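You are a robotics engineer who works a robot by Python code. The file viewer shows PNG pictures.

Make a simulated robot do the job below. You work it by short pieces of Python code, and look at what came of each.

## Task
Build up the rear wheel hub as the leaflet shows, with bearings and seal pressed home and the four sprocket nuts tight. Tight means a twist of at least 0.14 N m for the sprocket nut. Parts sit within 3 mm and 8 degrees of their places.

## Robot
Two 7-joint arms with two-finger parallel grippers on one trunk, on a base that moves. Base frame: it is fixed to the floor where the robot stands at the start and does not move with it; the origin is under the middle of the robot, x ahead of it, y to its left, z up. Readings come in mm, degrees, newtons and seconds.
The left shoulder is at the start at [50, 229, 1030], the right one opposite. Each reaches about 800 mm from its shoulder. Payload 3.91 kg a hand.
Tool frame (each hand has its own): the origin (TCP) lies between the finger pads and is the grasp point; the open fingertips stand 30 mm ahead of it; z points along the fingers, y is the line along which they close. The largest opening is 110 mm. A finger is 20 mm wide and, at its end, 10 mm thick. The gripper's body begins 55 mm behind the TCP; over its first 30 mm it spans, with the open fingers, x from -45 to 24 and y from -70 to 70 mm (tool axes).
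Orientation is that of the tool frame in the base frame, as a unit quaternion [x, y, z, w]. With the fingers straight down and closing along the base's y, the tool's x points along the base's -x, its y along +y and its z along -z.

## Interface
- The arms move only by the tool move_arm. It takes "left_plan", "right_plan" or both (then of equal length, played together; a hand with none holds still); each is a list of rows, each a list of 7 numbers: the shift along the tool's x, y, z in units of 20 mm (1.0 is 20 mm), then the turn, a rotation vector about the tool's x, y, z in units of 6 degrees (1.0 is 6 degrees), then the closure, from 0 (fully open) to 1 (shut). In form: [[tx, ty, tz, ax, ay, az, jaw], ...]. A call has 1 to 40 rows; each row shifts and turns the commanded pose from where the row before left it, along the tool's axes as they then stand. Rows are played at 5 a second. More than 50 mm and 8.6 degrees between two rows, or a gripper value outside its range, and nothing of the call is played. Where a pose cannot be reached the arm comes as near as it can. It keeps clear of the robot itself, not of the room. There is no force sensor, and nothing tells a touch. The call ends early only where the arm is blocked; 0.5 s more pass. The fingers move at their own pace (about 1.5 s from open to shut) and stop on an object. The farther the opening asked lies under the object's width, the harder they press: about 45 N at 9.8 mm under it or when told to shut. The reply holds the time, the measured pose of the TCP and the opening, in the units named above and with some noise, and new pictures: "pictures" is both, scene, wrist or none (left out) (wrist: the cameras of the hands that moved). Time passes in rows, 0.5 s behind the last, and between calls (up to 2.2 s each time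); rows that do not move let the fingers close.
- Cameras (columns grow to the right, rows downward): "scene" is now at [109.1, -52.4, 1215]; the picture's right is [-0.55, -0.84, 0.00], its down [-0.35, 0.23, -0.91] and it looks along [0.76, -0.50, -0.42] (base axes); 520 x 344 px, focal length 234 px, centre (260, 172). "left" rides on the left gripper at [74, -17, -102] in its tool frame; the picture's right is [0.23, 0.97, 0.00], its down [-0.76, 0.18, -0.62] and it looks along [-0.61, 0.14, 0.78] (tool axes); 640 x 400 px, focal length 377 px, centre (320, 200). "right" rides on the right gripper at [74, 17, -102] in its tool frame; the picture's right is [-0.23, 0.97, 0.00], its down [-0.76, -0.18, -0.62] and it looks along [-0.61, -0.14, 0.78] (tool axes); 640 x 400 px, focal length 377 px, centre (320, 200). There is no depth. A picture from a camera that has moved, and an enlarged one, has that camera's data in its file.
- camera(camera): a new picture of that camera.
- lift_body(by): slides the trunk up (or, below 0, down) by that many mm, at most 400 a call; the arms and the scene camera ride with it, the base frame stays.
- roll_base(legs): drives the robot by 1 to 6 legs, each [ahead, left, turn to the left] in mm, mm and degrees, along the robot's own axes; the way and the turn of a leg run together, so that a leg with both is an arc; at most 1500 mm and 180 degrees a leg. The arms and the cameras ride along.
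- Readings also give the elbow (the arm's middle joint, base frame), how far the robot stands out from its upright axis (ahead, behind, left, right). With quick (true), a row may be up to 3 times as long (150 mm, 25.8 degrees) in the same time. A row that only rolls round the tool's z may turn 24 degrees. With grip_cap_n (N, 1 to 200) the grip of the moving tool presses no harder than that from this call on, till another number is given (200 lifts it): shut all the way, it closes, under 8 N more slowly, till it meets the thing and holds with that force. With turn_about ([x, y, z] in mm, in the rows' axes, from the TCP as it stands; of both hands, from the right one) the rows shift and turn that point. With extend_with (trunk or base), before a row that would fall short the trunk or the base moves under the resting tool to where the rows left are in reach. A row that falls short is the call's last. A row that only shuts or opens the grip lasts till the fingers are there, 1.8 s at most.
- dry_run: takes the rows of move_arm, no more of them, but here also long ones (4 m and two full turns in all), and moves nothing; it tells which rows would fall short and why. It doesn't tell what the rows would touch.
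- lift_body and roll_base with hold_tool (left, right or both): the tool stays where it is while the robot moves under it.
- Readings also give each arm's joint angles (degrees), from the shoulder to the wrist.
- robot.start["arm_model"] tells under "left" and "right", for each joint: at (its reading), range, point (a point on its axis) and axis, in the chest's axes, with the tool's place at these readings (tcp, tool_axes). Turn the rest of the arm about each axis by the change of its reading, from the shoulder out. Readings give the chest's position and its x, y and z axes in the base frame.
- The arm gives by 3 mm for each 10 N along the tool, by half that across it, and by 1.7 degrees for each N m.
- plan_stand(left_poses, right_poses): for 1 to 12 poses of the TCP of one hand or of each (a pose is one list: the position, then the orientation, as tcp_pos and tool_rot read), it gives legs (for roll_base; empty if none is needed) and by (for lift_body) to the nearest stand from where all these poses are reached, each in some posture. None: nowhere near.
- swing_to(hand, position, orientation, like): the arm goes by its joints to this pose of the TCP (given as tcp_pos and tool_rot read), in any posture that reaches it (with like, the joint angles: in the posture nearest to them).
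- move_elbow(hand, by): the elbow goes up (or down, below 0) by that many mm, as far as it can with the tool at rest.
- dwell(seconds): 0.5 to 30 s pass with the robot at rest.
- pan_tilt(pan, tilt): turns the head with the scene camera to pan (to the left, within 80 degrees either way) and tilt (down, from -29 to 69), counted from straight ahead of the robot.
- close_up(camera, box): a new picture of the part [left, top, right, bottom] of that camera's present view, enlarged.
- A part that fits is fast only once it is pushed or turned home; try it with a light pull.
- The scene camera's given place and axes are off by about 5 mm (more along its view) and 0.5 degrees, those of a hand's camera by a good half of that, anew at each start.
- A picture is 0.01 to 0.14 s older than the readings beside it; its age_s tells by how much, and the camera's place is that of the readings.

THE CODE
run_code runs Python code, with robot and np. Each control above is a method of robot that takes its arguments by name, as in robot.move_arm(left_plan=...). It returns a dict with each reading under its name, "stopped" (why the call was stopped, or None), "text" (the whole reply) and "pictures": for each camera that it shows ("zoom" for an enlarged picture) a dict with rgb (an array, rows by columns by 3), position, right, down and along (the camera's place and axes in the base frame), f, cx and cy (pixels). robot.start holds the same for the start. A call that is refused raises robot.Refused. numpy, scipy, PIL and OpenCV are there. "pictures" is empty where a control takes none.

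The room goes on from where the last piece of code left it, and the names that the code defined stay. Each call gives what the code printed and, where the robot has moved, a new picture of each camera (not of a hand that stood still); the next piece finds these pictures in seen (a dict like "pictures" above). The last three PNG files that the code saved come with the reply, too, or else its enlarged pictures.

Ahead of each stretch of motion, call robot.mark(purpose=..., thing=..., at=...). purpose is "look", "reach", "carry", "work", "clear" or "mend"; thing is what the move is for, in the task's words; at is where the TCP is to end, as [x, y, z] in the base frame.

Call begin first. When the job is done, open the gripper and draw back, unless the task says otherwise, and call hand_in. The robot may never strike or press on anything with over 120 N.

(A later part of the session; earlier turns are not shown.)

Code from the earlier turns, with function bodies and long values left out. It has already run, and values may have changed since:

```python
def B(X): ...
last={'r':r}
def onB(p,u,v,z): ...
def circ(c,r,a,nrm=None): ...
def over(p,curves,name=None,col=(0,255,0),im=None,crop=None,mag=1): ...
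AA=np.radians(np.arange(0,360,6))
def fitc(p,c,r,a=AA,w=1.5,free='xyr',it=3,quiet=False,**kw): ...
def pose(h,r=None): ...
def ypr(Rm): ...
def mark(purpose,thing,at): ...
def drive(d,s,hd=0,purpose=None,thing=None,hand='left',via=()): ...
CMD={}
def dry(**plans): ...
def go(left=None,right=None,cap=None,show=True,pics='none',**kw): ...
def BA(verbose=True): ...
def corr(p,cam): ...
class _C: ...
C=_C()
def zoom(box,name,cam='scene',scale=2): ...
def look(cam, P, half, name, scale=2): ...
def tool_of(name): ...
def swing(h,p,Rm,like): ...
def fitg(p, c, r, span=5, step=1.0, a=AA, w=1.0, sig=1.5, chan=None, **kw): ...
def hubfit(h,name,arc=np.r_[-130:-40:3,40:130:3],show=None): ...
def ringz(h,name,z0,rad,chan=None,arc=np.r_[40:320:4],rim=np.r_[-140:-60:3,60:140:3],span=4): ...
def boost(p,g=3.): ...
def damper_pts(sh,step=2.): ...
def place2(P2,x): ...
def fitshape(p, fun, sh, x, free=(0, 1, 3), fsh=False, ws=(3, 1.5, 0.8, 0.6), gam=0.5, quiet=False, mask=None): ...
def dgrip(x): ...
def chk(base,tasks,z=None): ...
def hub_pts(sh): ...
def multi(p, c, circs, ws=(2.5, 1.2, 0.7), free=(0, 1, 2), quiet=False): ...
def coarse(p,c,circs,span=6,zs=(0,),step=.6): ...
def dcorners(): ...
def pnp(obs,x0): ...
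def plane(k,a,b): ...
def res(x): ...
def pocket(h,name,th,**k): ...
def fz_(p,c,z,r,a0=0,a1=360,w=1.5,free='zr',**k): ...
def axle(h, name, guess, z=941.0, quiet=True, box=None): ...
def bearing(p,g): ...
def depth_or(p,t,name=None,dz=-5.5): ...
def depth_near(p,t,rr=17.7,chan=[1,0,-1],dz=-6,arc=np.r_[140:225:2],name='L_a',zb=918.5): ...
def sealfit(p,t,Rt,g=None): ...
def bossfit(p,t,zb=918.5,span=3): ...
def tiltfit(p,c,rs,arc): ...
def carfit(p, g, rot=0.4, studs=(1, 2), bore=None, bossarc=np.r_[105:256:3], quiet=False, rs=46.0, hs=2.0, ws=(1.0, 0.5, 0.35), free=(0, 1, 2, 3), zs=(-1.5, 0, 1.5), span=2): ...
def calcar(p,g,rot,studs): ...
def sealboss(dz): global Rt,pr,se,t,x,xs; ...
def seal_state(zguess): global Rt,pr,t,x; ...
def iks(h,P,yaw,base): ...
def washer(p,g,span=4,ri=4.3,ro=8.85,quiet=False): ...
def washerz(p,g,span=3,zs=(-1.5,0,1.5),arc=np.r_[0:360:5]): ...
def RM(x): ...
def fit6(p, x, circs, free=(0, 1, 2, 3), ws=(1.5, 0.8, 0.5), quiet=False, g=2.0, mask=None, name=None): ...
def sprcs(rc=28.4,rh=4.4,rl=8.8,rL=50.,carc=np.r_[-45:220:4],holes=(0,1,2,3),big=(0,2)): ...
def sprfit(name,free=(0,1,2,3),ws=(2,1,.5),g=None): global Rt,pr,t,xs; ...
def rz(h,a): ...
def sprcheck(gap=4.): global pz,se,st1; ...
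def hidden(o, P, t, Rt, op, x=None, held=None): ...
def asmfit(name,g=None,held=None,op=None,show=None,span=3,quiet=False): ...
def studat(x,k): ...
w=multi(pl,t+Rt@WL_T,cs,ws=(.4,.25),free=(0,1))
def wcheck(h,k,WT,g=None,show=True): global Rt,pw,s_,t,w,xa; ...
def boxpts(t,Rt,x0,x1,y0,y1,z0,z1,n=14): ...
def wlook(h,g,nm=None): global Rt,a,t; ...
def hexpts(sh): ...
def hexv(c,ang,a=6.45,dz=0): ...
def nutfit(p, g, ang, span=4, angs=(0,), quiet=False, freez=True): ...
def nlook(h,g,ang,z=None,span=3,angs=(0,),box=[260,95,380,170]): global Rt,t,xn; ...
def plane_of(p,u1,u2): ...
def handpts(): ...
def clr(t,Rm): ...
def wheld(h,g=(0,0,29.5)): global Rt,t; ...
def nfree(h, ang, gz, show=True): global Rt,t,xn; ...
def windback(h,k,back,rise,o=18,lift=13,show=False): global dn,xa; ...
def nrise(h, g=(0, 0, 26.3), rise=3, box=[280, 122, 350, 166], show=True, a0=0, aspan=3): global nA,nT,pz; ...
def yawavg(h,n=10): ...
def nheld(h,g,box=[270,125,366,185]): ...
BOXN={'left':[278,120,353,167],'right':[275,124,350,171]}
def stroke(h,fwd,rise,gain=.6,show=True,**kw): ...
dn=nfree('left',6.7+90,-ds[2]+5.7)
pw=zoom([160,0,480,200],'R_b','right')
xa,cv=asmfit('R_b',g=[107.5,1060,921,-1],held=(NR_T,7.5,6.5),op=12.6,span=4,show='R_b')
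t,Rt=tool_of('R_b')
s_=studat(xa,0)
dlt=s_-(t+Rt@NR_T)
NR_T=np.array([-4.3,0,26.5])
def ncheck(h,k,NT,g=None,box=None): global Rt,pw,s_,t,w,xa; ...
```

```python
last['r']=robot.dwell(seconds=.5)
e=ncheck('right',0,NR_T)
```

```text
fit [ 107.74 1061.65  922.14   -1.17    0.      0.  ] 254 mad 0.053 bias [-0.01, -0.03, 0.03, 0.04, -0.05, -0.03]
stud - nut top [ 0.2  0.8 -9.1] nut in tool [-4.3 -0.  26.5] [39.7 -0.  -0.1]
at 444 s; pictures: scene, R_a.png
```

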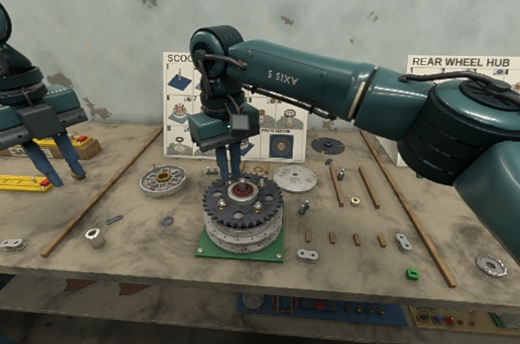

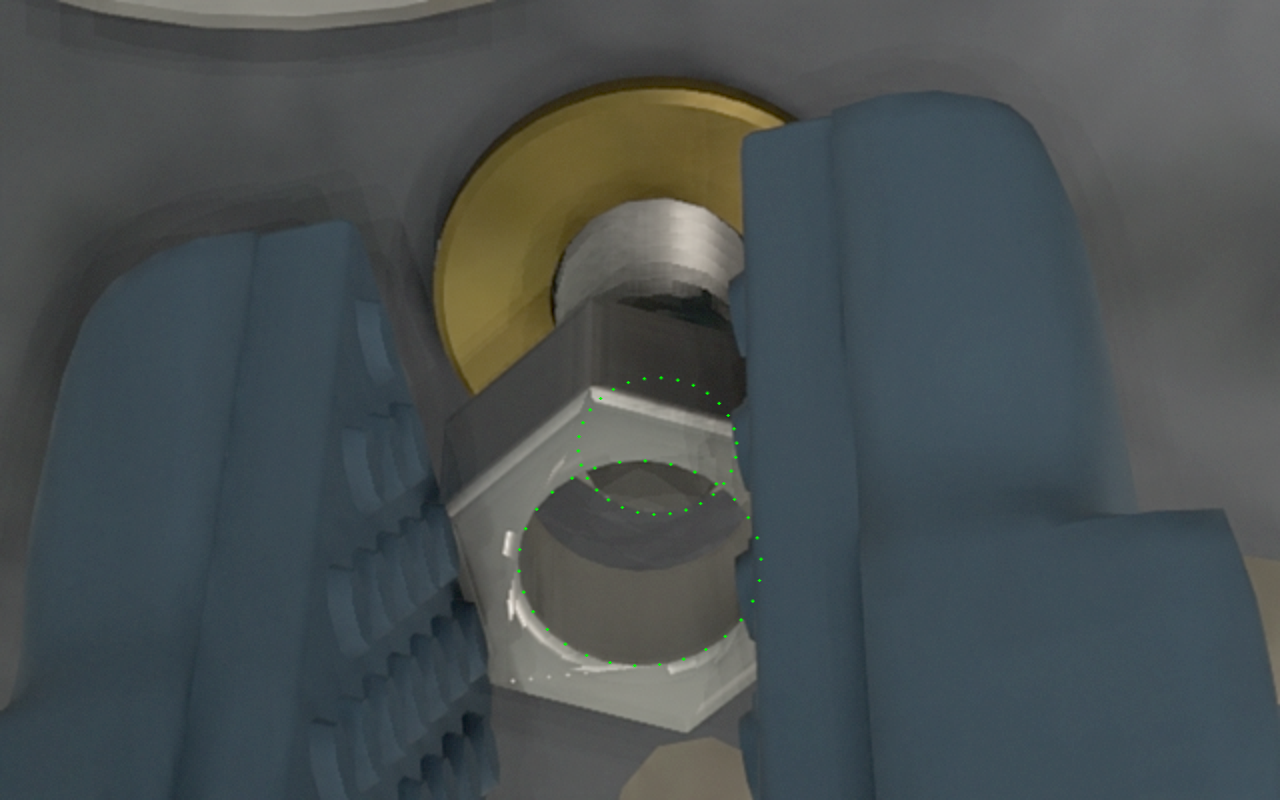

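```python
go(right=[dict(d=[.15,.6,-1.4],n=2),dict(d=[0,0,-4.6],n=2)])
e=ncheck('right',0,NR_T)
if e[2]>-4.8 and np.linalg.norm(e[:2])<1.2:
    go(right=[dict(d=[.5*e[0],.5*e[1],e[2]-1.3-1.6],n=3)])
    rs=nrise('right',g=NR_T,rise=.8,box=[275,132,350,179])
```

```text
t 445.3 base [-347.3  990.1] 0.1 stopped None out [533.0, 295.0, 577.0, 295.0] chest z 1033.2
  right [ 137.  1090.   951.9] ypr [39.7 -0.1 -0. ] open 12.4 q [101.5, -8.2, -85.8, 58.4, -81.5, 98.1, -152.2] elb [   5.3  826.8 1096.3]
   reading - aim [-1.5 -0.8  0.8]
fit [ 106.7  1060.81  920.46   -1.1     0.      0.  ] 250 mad 0.048 bias [-0.02, -0.04, 0.02, 0.04, -0.07, 0.04]
stud - nut top [ 0.3 -0.6 -3.8] nut in tool [-4.2 -0.  26.5] [39.8 -0.1 -0.3]
t 446.1 base [-347.3  990.1] 0.1 stopped None out [533.0, 295.0, 577.0, 295.0] chest z 1033.3
  right [ 137.8 1090.5  947.4] ypr [39.7  0.  -0.1] open 12.4 q [101.1, -8.0, -86.0, 58.8, -81.8, 97.7, -152.0] elb [   6.8  823.4 1095.3]
   reading - aim [-0.9  0.1  3. ]
rise 0.64 nut in tool [-4.3  0.  26.5] nut turned in fingers 0.2 (clockwise +) yaw 39.7
at 446 s; pictures: scene, right, R_a.png
```

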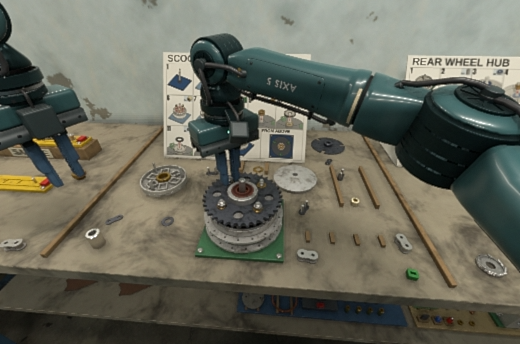

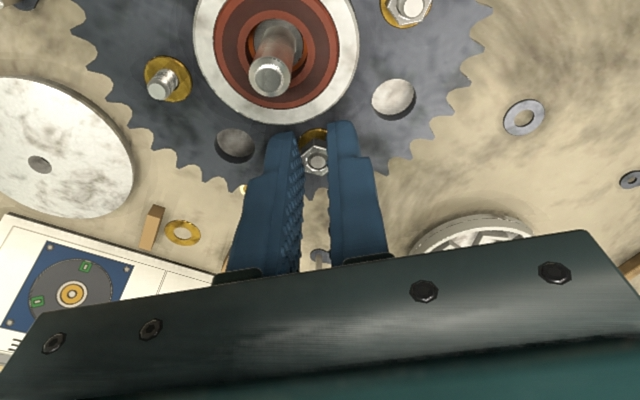

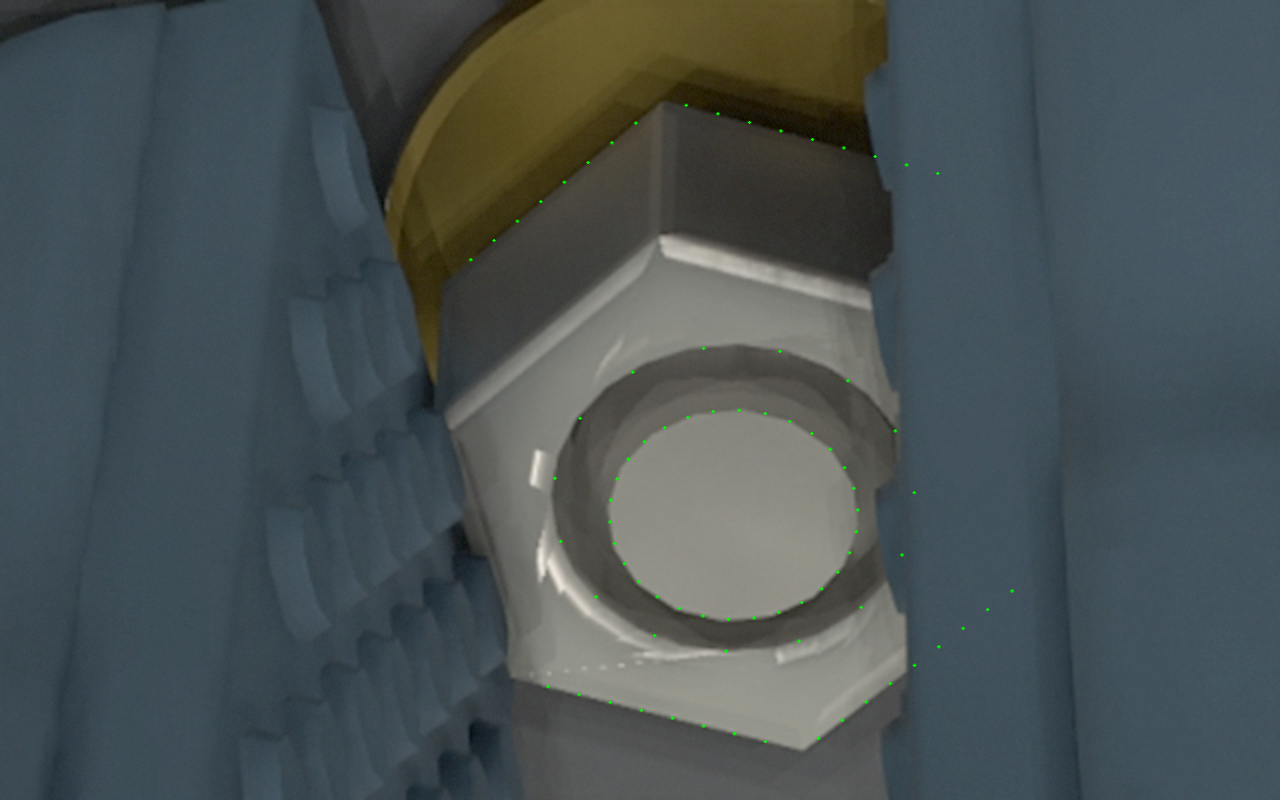

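```python
sh=CMD['right'][1]@[-4.3,0,0]
mark('work','sprocket nut',CMD['right'][0]+sh)
w1=[dict(d=[0,0,2],n=1),dict(o=16.5,n=1),dict(d=[sh[0],sh[1],0],n=2),dict(o=0,n=1)]
w2=[dict(d=[0,0,-1.8],spin=8,n=1),dict(spin=317,n=14)]
dry(right=w1+w2)
go(right=w1,cap=200)
rs=nrise('right',rise=.8,box=BOXN['right'])
```

```text
20 rows: every row is in reach
t 448.3 base [-347.3  990.1] 0.1 stopped None out [537.0, 295.0, 577.0, 295.0] chest z 1033.2
  right [ 140.5 1091.8  947.5] ypr [39.7  0.  -0.1] open 12.2 q [101.2, -9.0, -86.1, 56.9, -81.9, 97.8, -152.9] elb [   6.3  829.2 1094.1]
   reading - aim [-1.4 -1.4  1.1]
rise 0.64 nut in tool [ 0.3  0.1 26.3] nut turned in fingers 0.0 (clockwise +) yaw 39.8
at 448 s; pictures: scene, right, R_a.png
```

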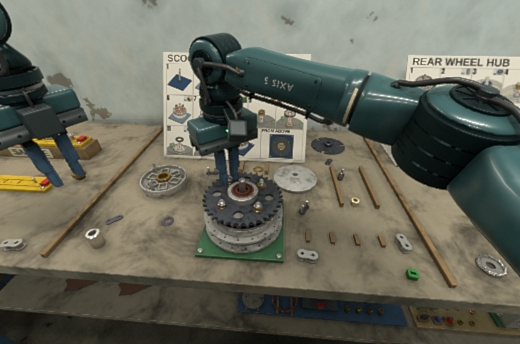

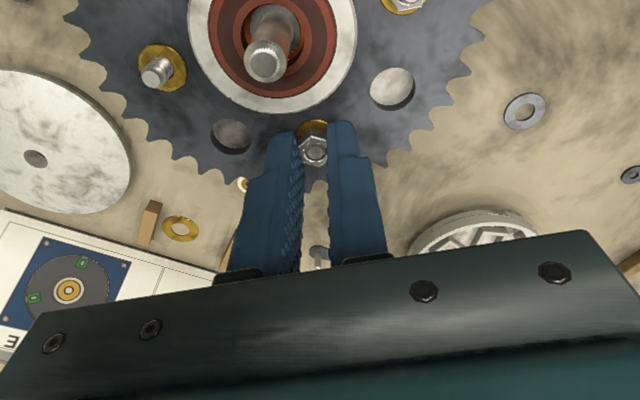

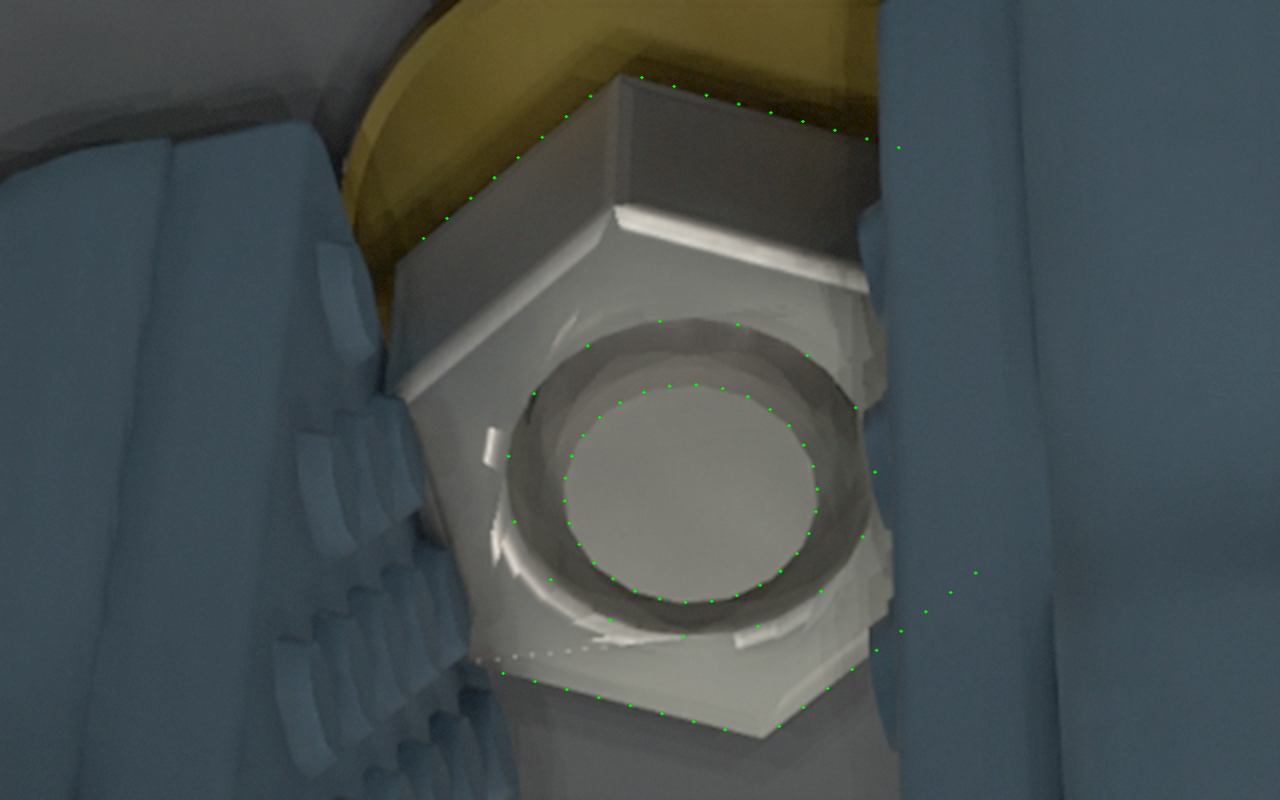

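```python
go(right=w2)
rs=nrise('right',rise=1.8,box=BOXN['right'])
```

```text
t 451.7 base [-347.4  990.1] 0.1 stopped None out [543.0, 295.0, 577.0, 295.0] chest z 1033.5
  right [ 140.8 1092.3  946.9] ypr [74.7 -0.1  0.1] open 12.2 q [113.4, -10.4, -107.5, 56.7, -58.7, 85.9, 167.4] elb [ -12.6  833.7 1149.7]
   reading - aim [-1.2 -0.9  2.3]
rise 2.68 nut in tool [-0.1 -0.1 26.3] nut turned in fingers -1.4 (clockwise +) yaw 74.9
at 452 s; pictures: scene, right, R_a.png
```

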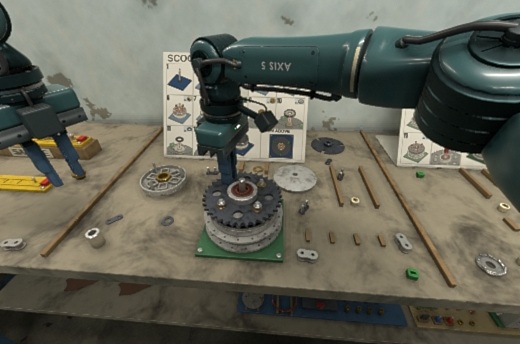

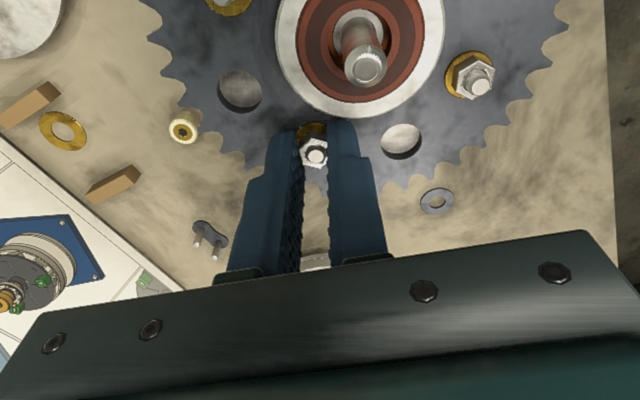

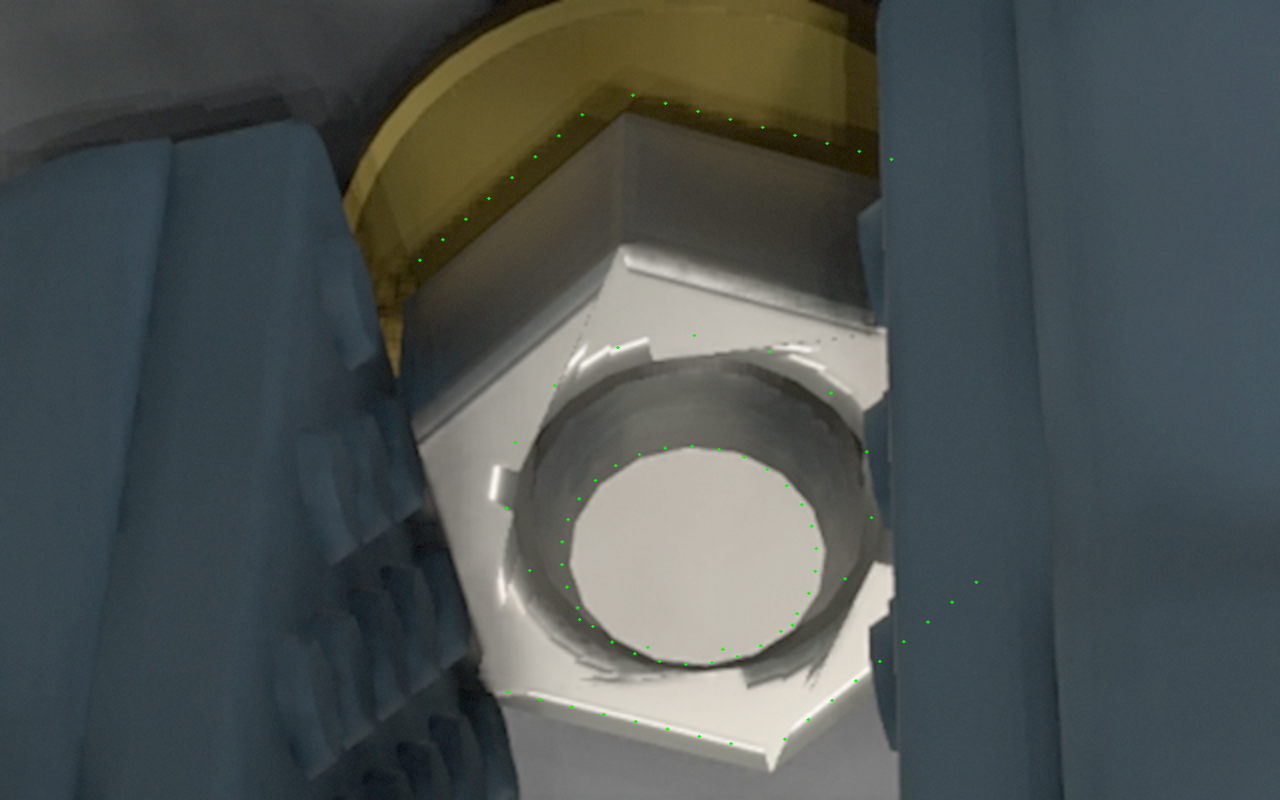

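```python
for r0 in (1.77,2.81,3.85):
    windback('right',0,300,r0,lift=14 if r0<2 else 13)
    if not (np.linalg.norm(dn[:2])<2.2 and 35<-dn[2]<43): print('check!'); break
    rs=stroke('right',300,r0)
```

```text
t 455.4 base [-347.3  990.1] 0.1 stopped None out [530.0, 295.0, 577.0, 295.0] chest z 1033.5
  right [ 141.  1091.6  959.7] ypr [14.9  0.1  0. ] open 18.0 q [102.6, -9.4, -85.8, 55.7, -81.0, 98.6, -128.7] elb [   2.5  828.8 1102. ]
   reading - aim [-1.  -1.6  1.1]
fit [ 107.92 1060.6   920.61   -0.53    0.      0.  ] 217 mad 0.043 bias [-0.01, -0.0, 0.07, 0.01, 0.04, -0.12, -0.08]
stud - tool [ -0.4  -0.4 -37.5]
nut [ 140.7 1092.8  918.5  105.8] AF if free 13.06 bore [0. 0. 0.] dia 8.72
nut - tool [ -0.5  -0.4 -39.2] in tool [ 0.7 -0.2 39.2] by size [ 0.7 -0.2 39.2] turn vs hand 0.9
t 459.6 base [-347.4  990.1] 0.1 stopped None out [543.0, 295.0, 577.0, 295.0] chest z 1034.3
  right [ 140.6 1091.8  946.5] ypr [74.6 -0.   0. ] open 12.2 q [113.1, -10.4, -107.0, 56.8, -59.4, 86.1, 167.9] elb [ -12.4  833.2 1147.1]
   reading - aim [-1.1 -1.2  1.9]
rise 3.93 nut in tool [ 0.6  0.1 26.3] nut turned in fingers -0.6 (clockwise +) yaw 74.6
t 463.5 base [-347.3  990.1] 0.1 stopped None out [530.0, 295.0, 577.0, 295.0] chest z 1034.2
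  right [ 140.9 1092.   959.5] ypr [14.9  0.2 -0.3] open 17.6 q [102.4, -9.4, -85.7, 55.9, -81.2, 98.8, -128.7] elb [   4.8  829.1 1097.8]
   reading - aim [-0.7 -1.   1.9]
fit [ 108.07 1060.92  922.05   -0.94    0.      0.  ] 220 mad 0.043 bias [-0.02, -0.0, 0.04, 0.01, 0.04, -0.18, -0.07]
stud - tool [  0.    0.1 -37.1]
nut [ 141.  1092.9  918.9  105. ] AF if free 13.05 bore [0. 0. 0.] dia 8.75
nut - tool [ -0.    0.1 -39.9] in tool [ 0.1  0.4 39.9] by size [ 0.   0.3 40. ] turn vs hand -0.0
t 467.9 base [-347.3  990.1] 0.1 stopped None out [543.0, 295.0, 577.0, 295.0] chest z 1033.4
  right [ 141.  1092.5  945. ] ypr [74.5 -0.3 -0.2] open 12.1 q [112.2, -10.1, -105.6, 56.9, -61.2, 86.9, 168.6] elb [ -12.8  835.8 1142.8]
   reading - aim [-0.7 -0.5  2.1]
rise 4.81 nut in tool [ 0.2  0.1 26.3] nut turned in fingers -1.0 (clockwise +) yaw 74.4
t 471.6 base [-347.3  990.1] 0.1 stopped None out [530.0, 295.0, 577.0, 295.0] chest z 1033.4
  right [ 140.9 1092.2  956.8] ypr [15.3  0.2  0.1] open 18.0 q [102.0, -9.2, -85.4, 56.1, -81.6, 98.6, -128.9] elb [   4.6  828.6 1098.6]
   reading - aim [-0.8 -0.8  0.9]
fit [ 108.41 1060.49  921.11   -0.96    0.      0.  ] 205 mad 0.044 bias [-0.01, -0.0, 0.07, 0.0, 0.05, -0.23, -0.16]
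stud - tool [  0.5  -0.6 -34.9]
nut [ 141.4 1092.5  917.   105.5] AF if free 13.05 bore [ 0.3 -0.   0. ] dia 8.89
nut - tool [  0.5  -0.6 -38.8] in tool [-0.2 -0.7 38.8] by size [-0.3 -0.7 38.8] turn vs hand 0.2
t 476.1 base [-347.4  990.1] 0.1 stopped None out [543.0, 295.0, 577.0, 295.0] chest z 1035.9
  right [ 141.3 1093.   943.7] ypr [74.5 -0.3 -0. ] open 12.1 q [111.0, -9.8, -104.3, 57.4, -63.0, 87.1, 169.2] elb [  -8.2  833.  1139.1]
   reading - aim [-0.6  0.3  1.3]
rise 5.77 nut in tool [-0.1 -0.1 26.3] nut turned in fingers -0.5 (clockwise +) yaw 74.4
at 476 s; pictures: scene, right, R_a.png
```

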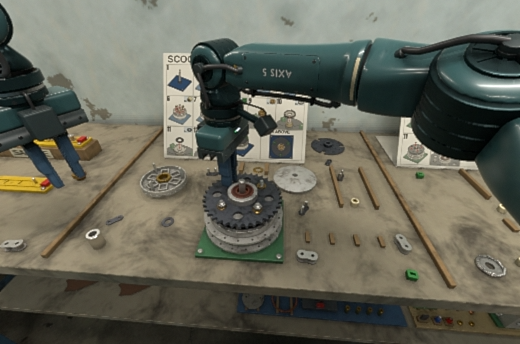

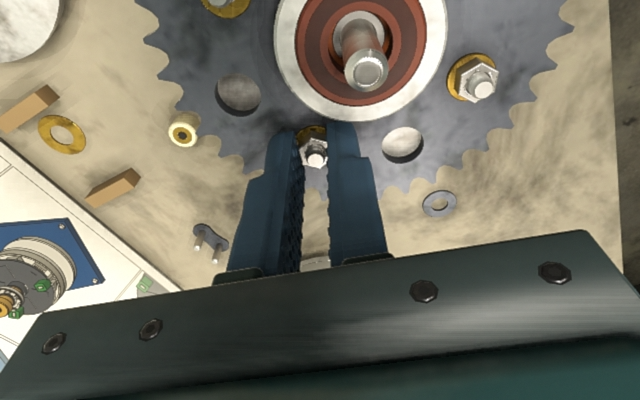

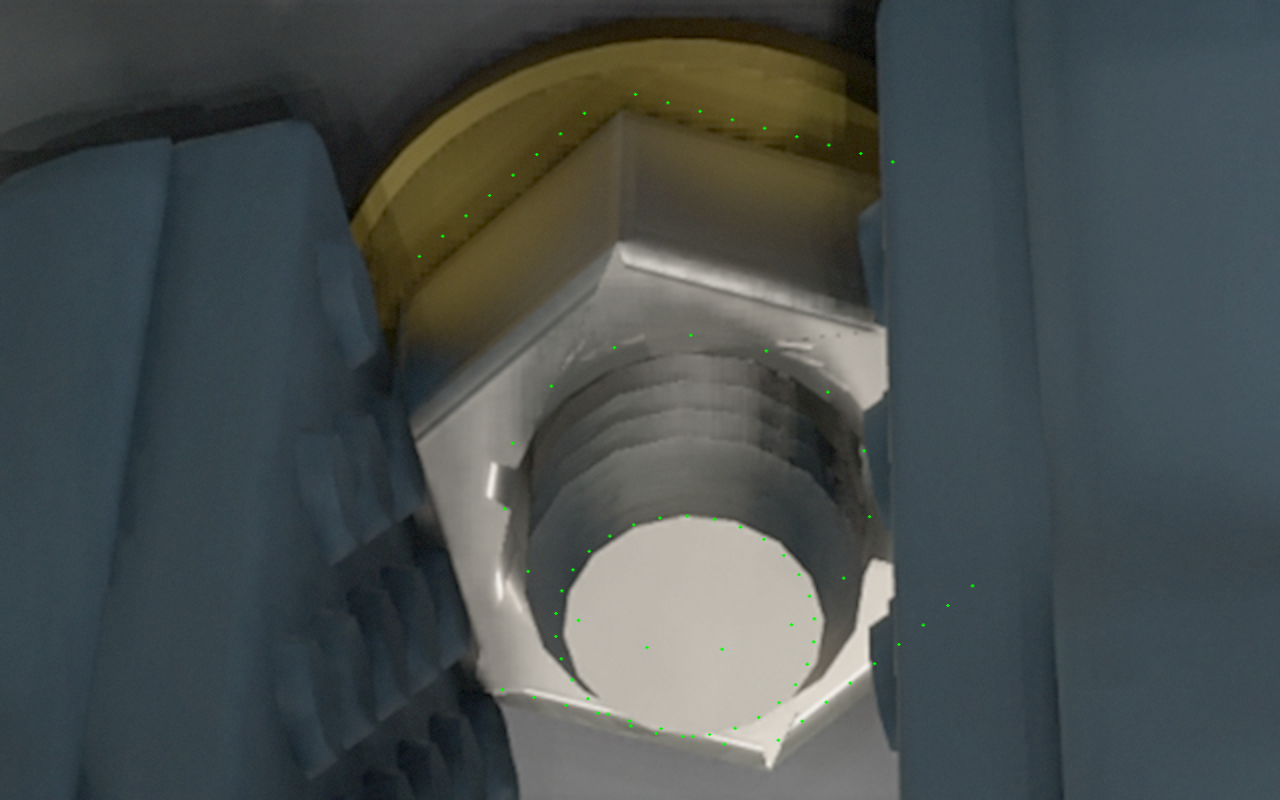

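```python
windback('right',0,300,4.88)
if np.linalg.norm(dn[:2])<2.2 and 35<-dn[2]<43:
    rs=stroke('right',262,4.88,a0=-10,aspan=12)
    yawavg('right',1)
```

```text
t 479.8 base [-347.3  990.1] 0.1 stopped None out [530.0, 295.0, 577.0, 295.0] chest z 1035.9
  right [ 140.5 1093.6  956.1] ypr [15.2  0.1 -0.2] open 17.9 q [101.6, -9.5, -85.3, 55.9, -82.1, 98.8, -128.8] elb [   2.7  833.6 1098.6]
   reading - aim [-1.4  0.9  0.7]
fit [ 109.32 1060.71  921.47   -1.04    0.      0.  ] 200 mad 0.041 bias [-0.01, 0.0, 0.07, -0.0, 0.03, -0.17, -0.13]
stud - tool [  0.3  -1.4 -34.6]
nut [ 142.3 1092.6  916.3  105.3] AF if free 13.05 bore [ 0.2 -0.   0. ] dia 8.87
nut - tool [  0.2  -1.4 -39.5] in tool [ 0.2 -1.2 39.5] by size [ 0.2 -1.3 39.5] turn vs hand 0.1
t 483.8 base [-347.3  990. ] 0.1 stopped None out [544.0, 295.0, 577.0, 295.0] chest z 1033.0
  right [ 141.8 1091.1  941.3] ypr [113.9   0.1   0.1] open 13.4 q [108.6, -9.0, -99.8, 57.3, -67.7, 89.7, 130.8] elb [  -5.1  827.4 1125.5]
   reading - aim [-0.3 -0.7 -0.1]
rise 7.70 nut in tool [ 0.8 -0.2 26.3] nut turned in fingers -5.4 (clockwise +) yaw 113.9
yaw - aim 1.26 +- 0.00 pos - aim [-0.5 -1.9  0.1]
at 484 s; pictures: scene, right, R_a.png
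```

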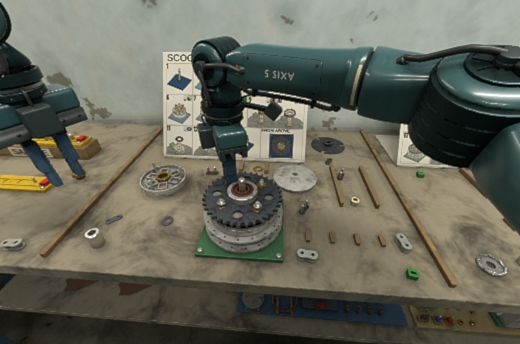

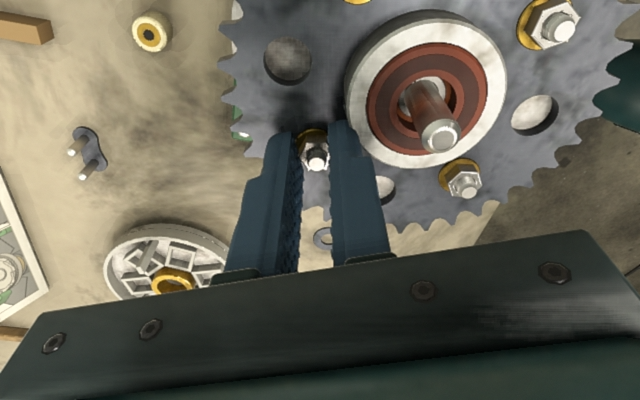

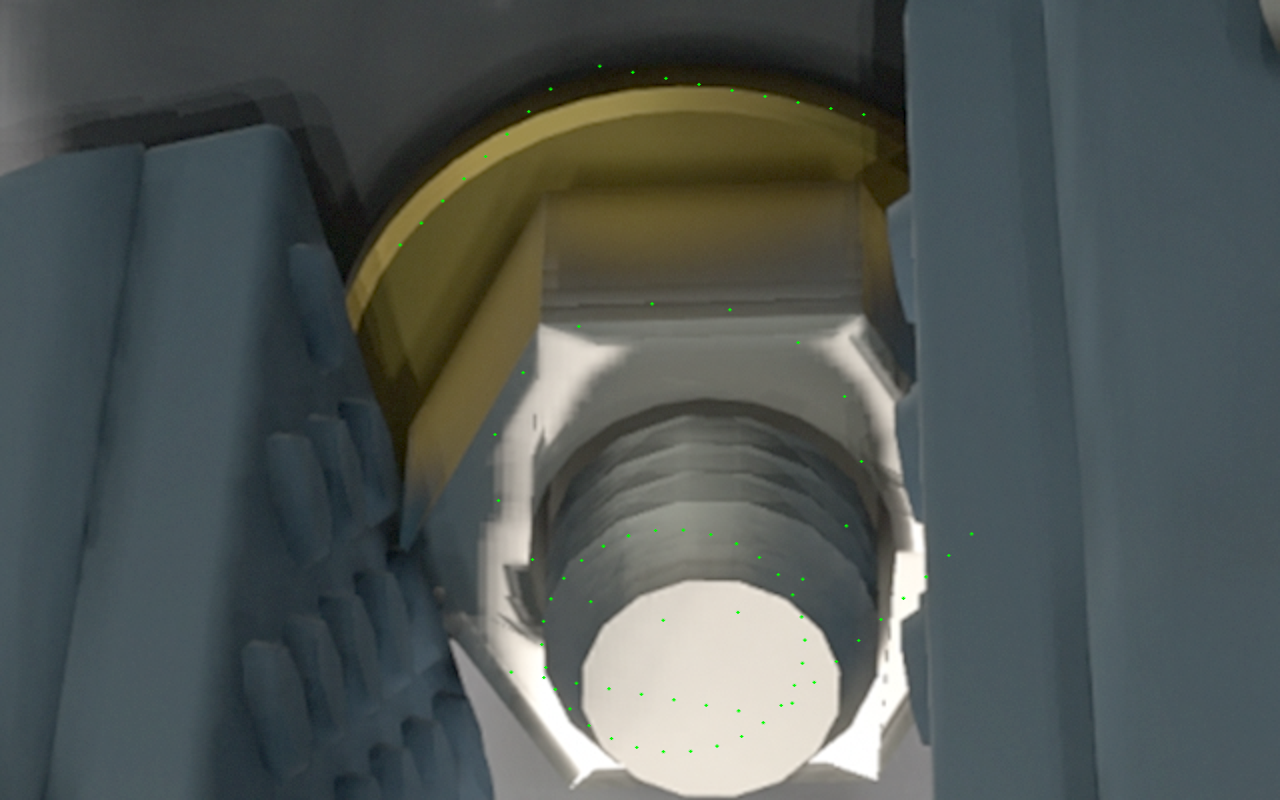

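```python
mark('clear','sprocket nut',CMD['right'][0]+[0,0,16])
go(right=[dict(spin=41,n=2)],cap=10)
go(right=[dict(o=19,n=1),dict(d=[0,0,17],n=1)])
pw=zoom([150,20,490,232],'R_b','right'); xa,cv=asmfit('R_b',g=[108,1060.5,921.3,-1],op=19.3); ds=studat(xa,0)-tool_of('R_b')[0]; print('stud - tool',ds)
nm='R_a'; p=zoom([270,100,366,160],nm,'right'); t,Rt=tool_of(nm)
xn=nutfit(p,t+ds-[0,0,5.7],0,span=1.2,angs=range(0,60,4)); over(p,[hexv(xn[:3],xn[3],6.5),circ(xn[:3]+[0,0,5.7],2.98,AA[::2])],nm)
```

```text
t 484.7 base [-347.4  990.1] 0.1 stopped None out [544.0, 295.0, 576.0, 295.0] chest z 1033.0
  right [ 140.3 1089.9  942. ] ypr [71.7 -0.5  0.4] open 13.3 q [110.6, -9.5, -103.2, 57.1, -63.7, 88.4, 171.9] elb [  -7.3  831.3 1135.3]
   reading - aim [-1.7 -2.   0.6]
t 486.4 base [-347.3  990.1] 0.1 stopped None out [543.0, 295.0, 577.0, 295.0] chest z 1033.0
  right [ 139.3 1092.   958.1] ypr [72.  -0.2  0.1] open 18.9 q [112.0, -9.7, -102.2, 56.2, -63.1, 89.6, 171.4] elb [ -11.7  834.1 1143.4]
   reading - aim [-2.8  0.2 -0.3]
fit [ 106.78 1061.36  919.89   -1.45    0.      0.  ] 294 mad 0.065 bias [-0.03, -0.03, 0.04, 0.1, 0.01, -0.0, 0.01]
stud - tool [  1.    0.8 -37.6]
nut [ 139.9 1092.5  913.9   42.7] AF if free 12.99 bore [0.2 0.2 0. ] dia 9.06
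at 486 s; pictures: scene, right, R_b.png, R_a.png
```

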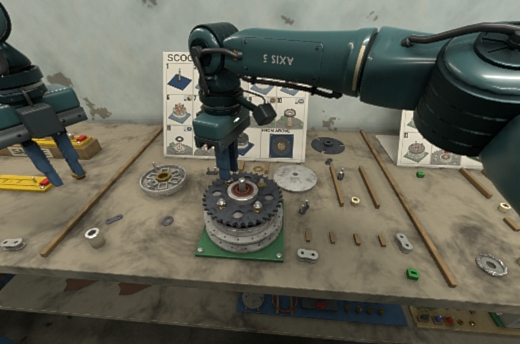

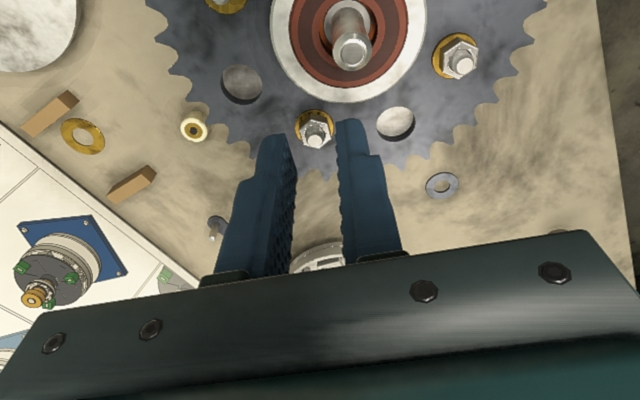

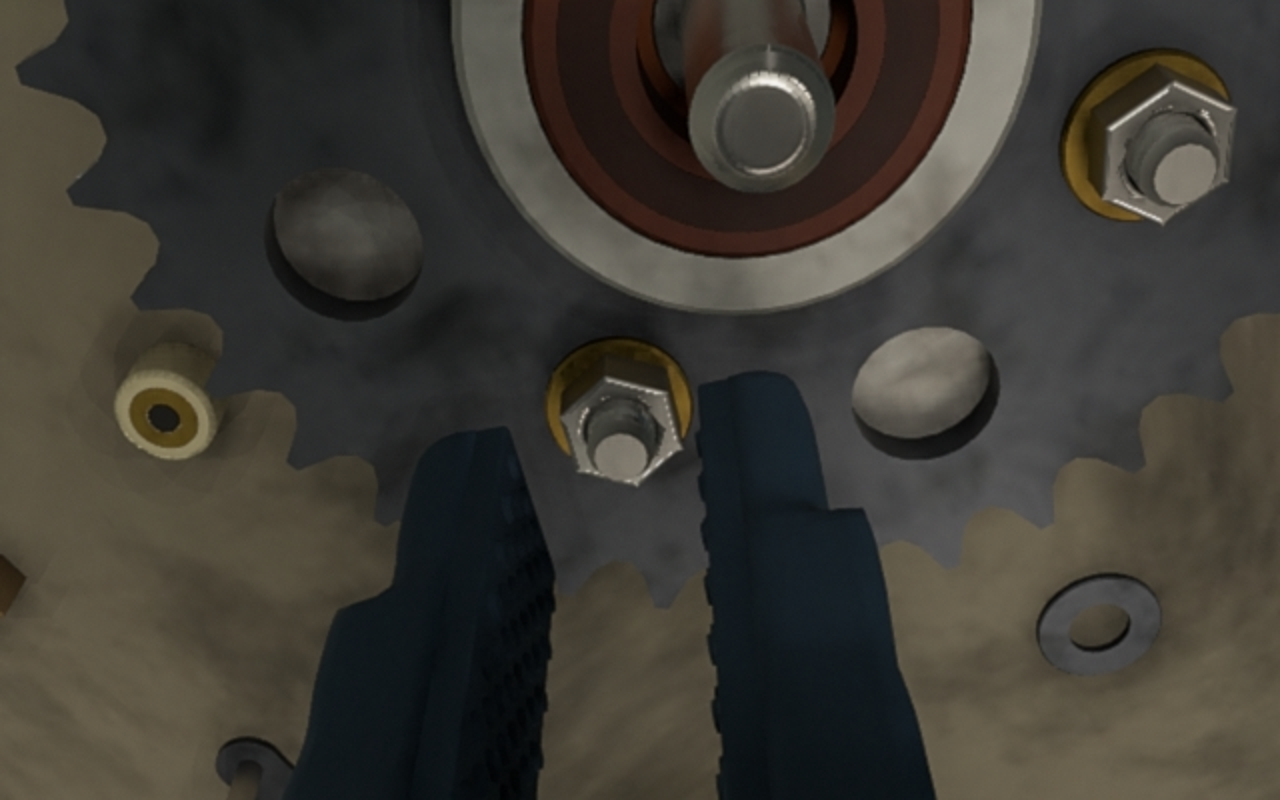

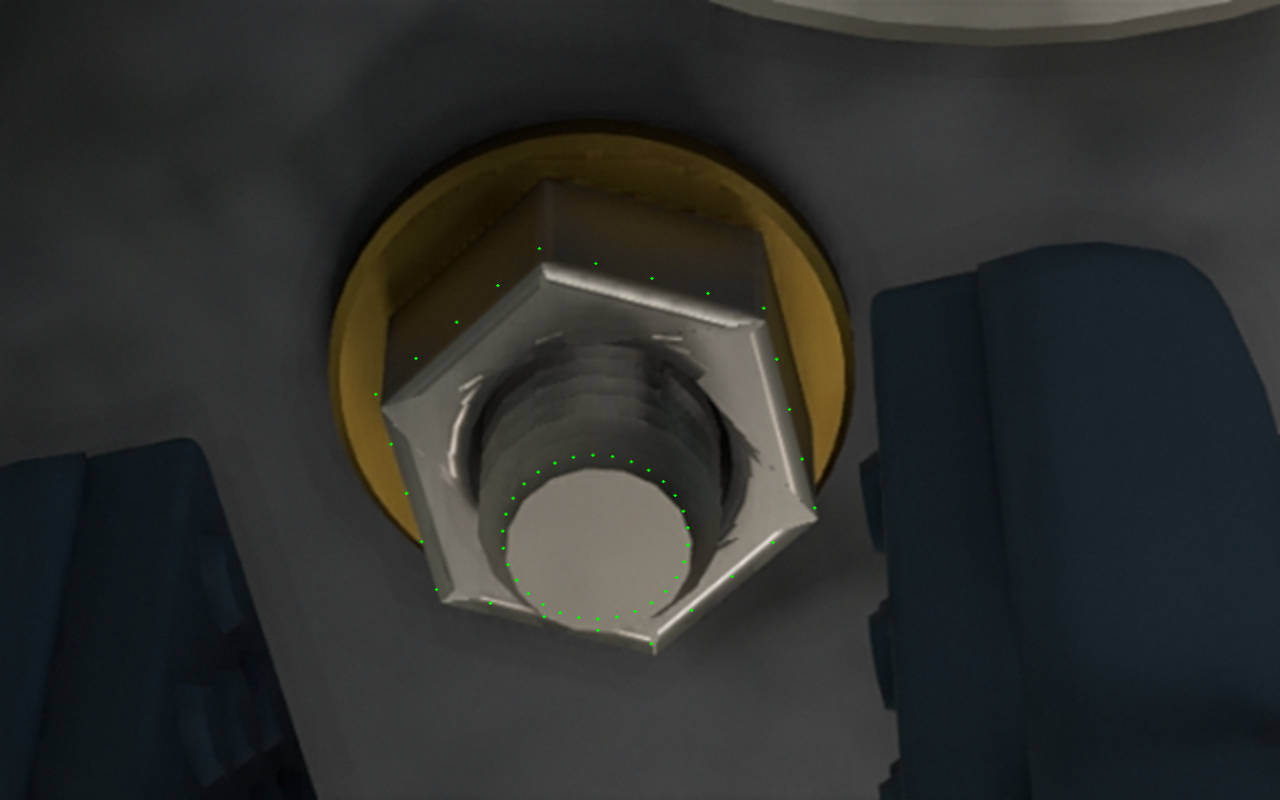

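```python
mark('reach','spacer',[146,1096,1005])
go(right=[dict(d=[0,0,15],spin=-8,n=1,o=36),dict(p=[146,1096,1005],spin=-32,n=4)])
drive(-336,160,-20,'reach','spacer','right')
look('right',[165.3,98.4,835],30,'R_a')
```

```text
t 487.9 base [-347.3  990.1] 0.1 stopped None out [547.0, 295.0, 577.0, 295.0] chest z 1033.0
  right [ 144.2 1095.8 1004.8] ypr [112.1  -0.1  -0.2] open 36.0 q [113.6, -12.5, -96.5, 48.0, -65.3, 96.8, 128.6] elb [ -16.7  847.4 1149.1]
   reading - aim [-1.8 -0.2 -0.2]
t 495.2 base [-328.   171.3] -19.9 stopped None out [547.0, 295.0, 577.0, 295.0] chest z 1033.1
  left [ 152.9  363.6 1005.3] ypr [-136.6   -0.1    0.2] open 20.2 q [136.7, 67.7, -115.6, 108.0, -68.7, 101.9, 101.8] elb [ -16.1  604.2 1127.4]
  right [ 164.1  111.2 1005.3] ypr [92.1  0.  -0.3] open 36.0 q [113.6, -12.4, -96.5, 48.0, -65.3, 96.9, 128.7] elb [ -73.7  -71.3 1152.1]
at 495 s; pictures: scene, right, left, R_a.png
```

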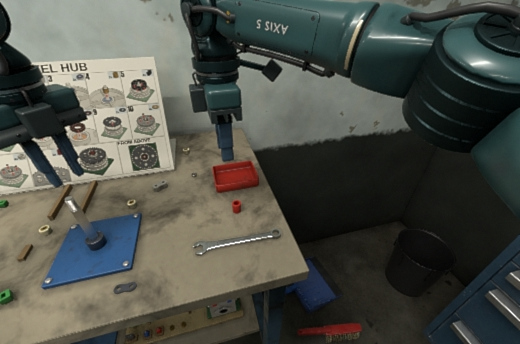

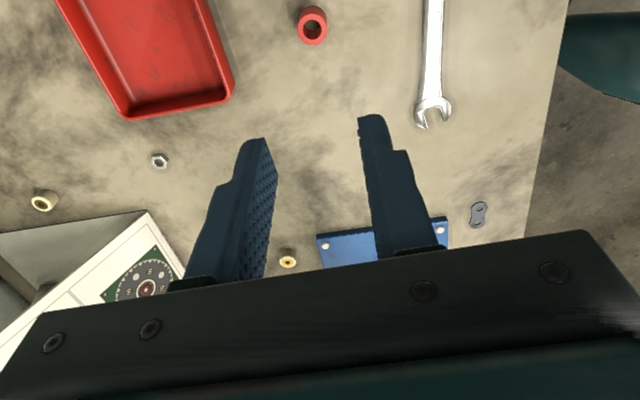

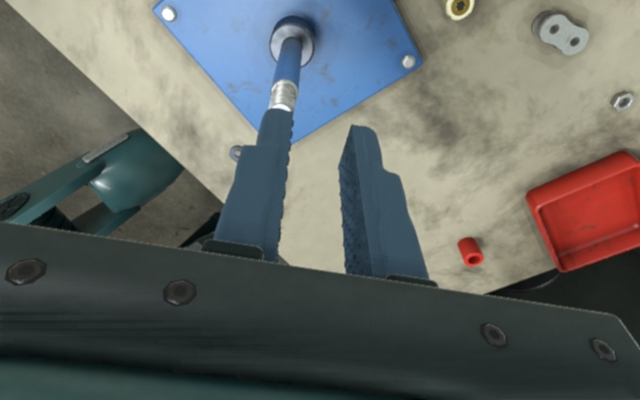

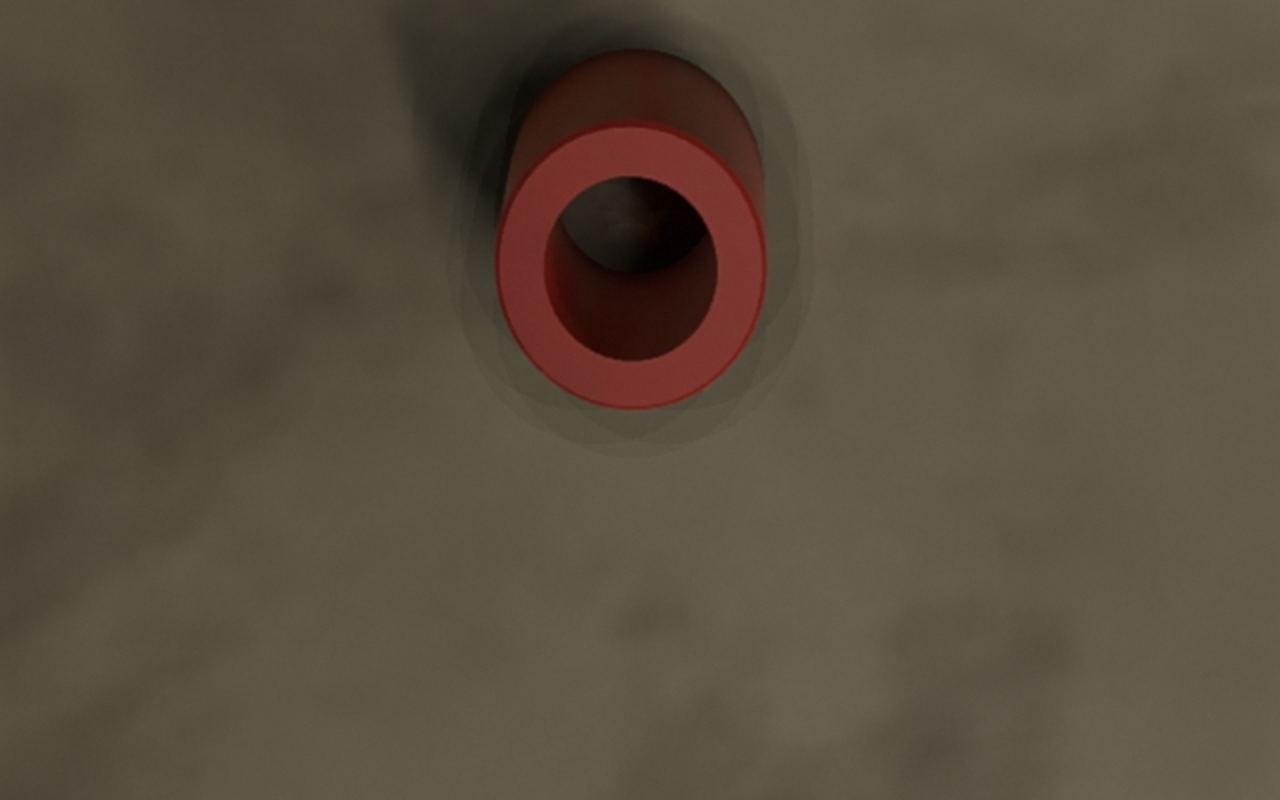

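```python
p=C['R_a']; g=onB(p,632,268,842.5); cs=[(6.4,0,np.r_[0:360:5],None)]
sp=multi(p,g,cs,ws=(.6,.3),free=(0,1),quiet=True); c_,r_=fitc(p,sp,6.4,free='xyr',w=.4); c2,r2=fitc(p,sp,9.6,free='xyr',w=.3); print(sp)
mark('reach','spacer',[sp[0],sp[1],862.5])
go(right=[dict(p=[sp[0],sp[1],905],n=3),dict(p=[sp[0],sp[1],882],n=2)])
def slook(h,g,box,free=(0,1)):
    global t,Rt
    nm=h[0].upper()+'_a'; p=zoom(box,nm,h); t,Rt=tool_of(nm); cs=[(6.4,0,np.r_[0:360:5],None)]
    c=coarse(p,t+Rt@np.array(g,float),cs,span=4,step=.25); c1=multi(p,c,cs,ws=(.4,.25),quiet=True); c=multi(p,c,cs,ws=(.4,.25),free=free,quiet=True)
    print('free depth',(Rt.T@(c1-t)).round(2),'fixed',(Rt.T@(c-t)).round(2),'bench',(c-t).round(2))
    q=dict(p); q['rgb']=255*(np.asarray(p['rgb'])/255.)**.6
    over(q,[circ(c,6.4,AA[::2]),circ(c,9.6,AA[::2]),circ(c-[0,0,24],10,AA[::2])],nm); return c-t,c1-t
ds,ds1=slook('right',[0,0,pose('right')[0][2]-842.5],[255,90,385,171])
```

```text
circle [165.57  97.06 842.5 ] dia 12.68 n 60 mad 0.01
circle [165.59  97.21 842.5 ] dia 19.45 n 55 mad 0.04
[165.6  97.  842.5]
t 496.5 base [-328.   171.4] -19.9 stopped None out [552.0, 295.0, 577.0, 295.0] chest z 1033.1
  right [164.1  96.1 884.8] ypr [92.1 -0.1 -0.3] open 36.0 q [103.2, -7.6, -103.1, 60.0, -71.4, 84.0, 133.2] elb [ -61.  -101.6 1097.2]
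   reading - aim [-1.4 -0.9  2.8]
free depth [-0.6 -0.6 40.9] fixed [-1.3 -0.8 42.3] bench [  1.1   1.3 -42.3]
at 497 s; pictures: scene, right, R_a.png
```

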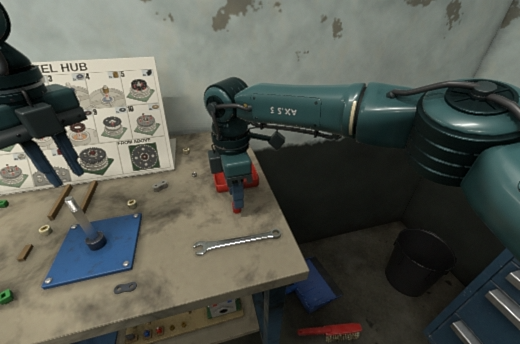

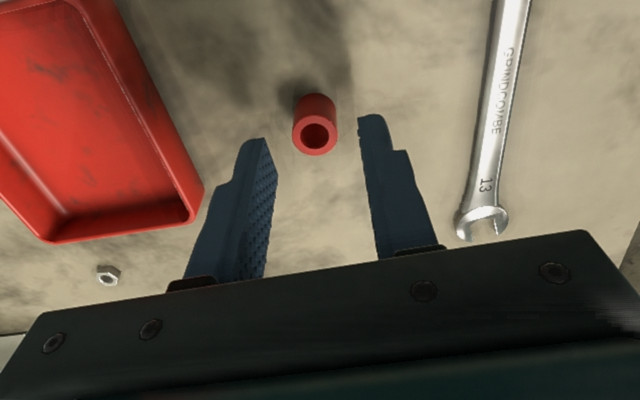

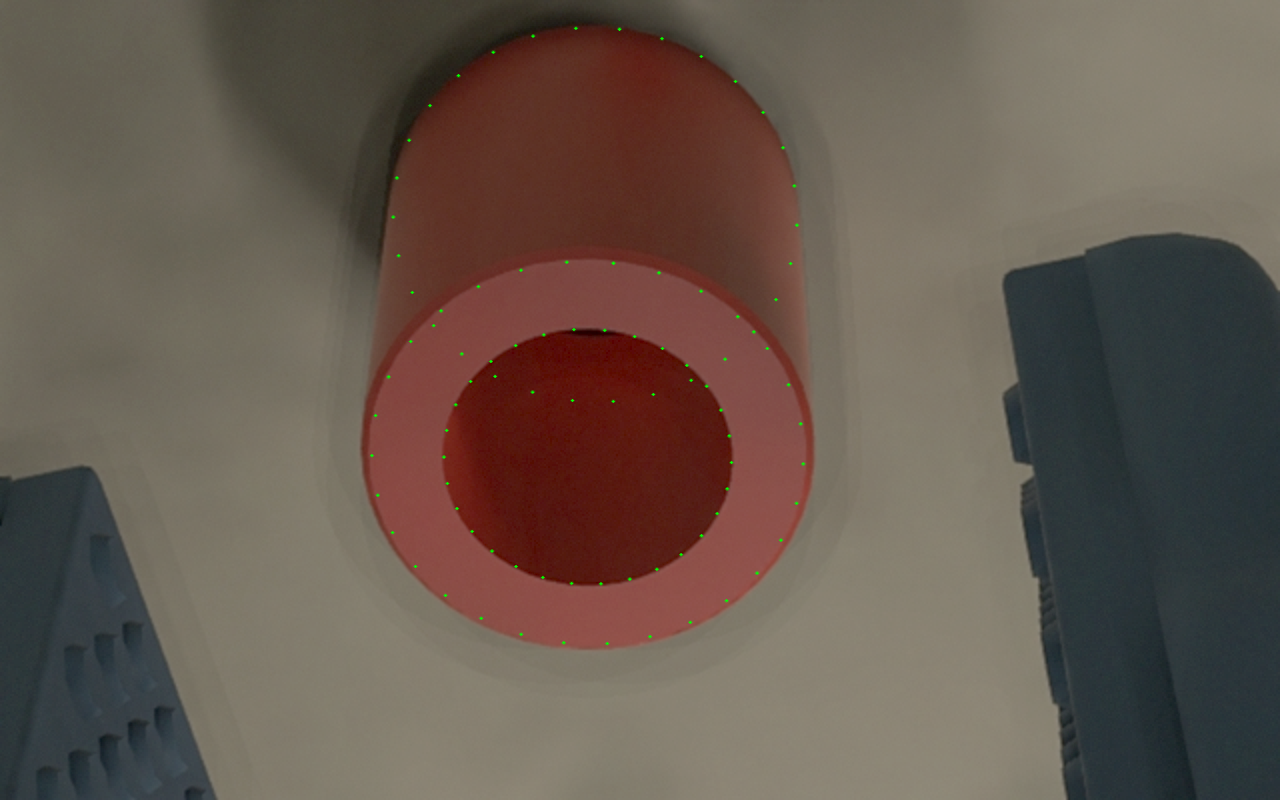

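```python
go(right=[dict(d=[.5,.5,-20.6],n=2),dict(n=1),dict(o=0,n=1)],cap=25)
ds,ds1=slook('right',[0,0,20.3],[255,105,385,186]); SP_T=Rt.T@ds1
```

```text
t 498.6 base [-328.   171.4] -19.9 stopped None out [552.0, 295.0, 577.0, 295.0] chest z 1033.1
  right [163.8  98.7 861.4] ypr [92.1 -0.2 -0.2] open 19.1 q [101.3, -7.6, -104.3, 60.6, -72.5, 82.0, 133.6] elb [ -58.  -102.3 1088.4]
   reading - aim [-2.2  1.1  0. ]
free depth [-0.6 -0.1 19.1] fixed [-1.4 -0.4 20.3] bench [  0.4   1.4 -20.3]
at 499 s; pictures: scene, right, R_a.png
```

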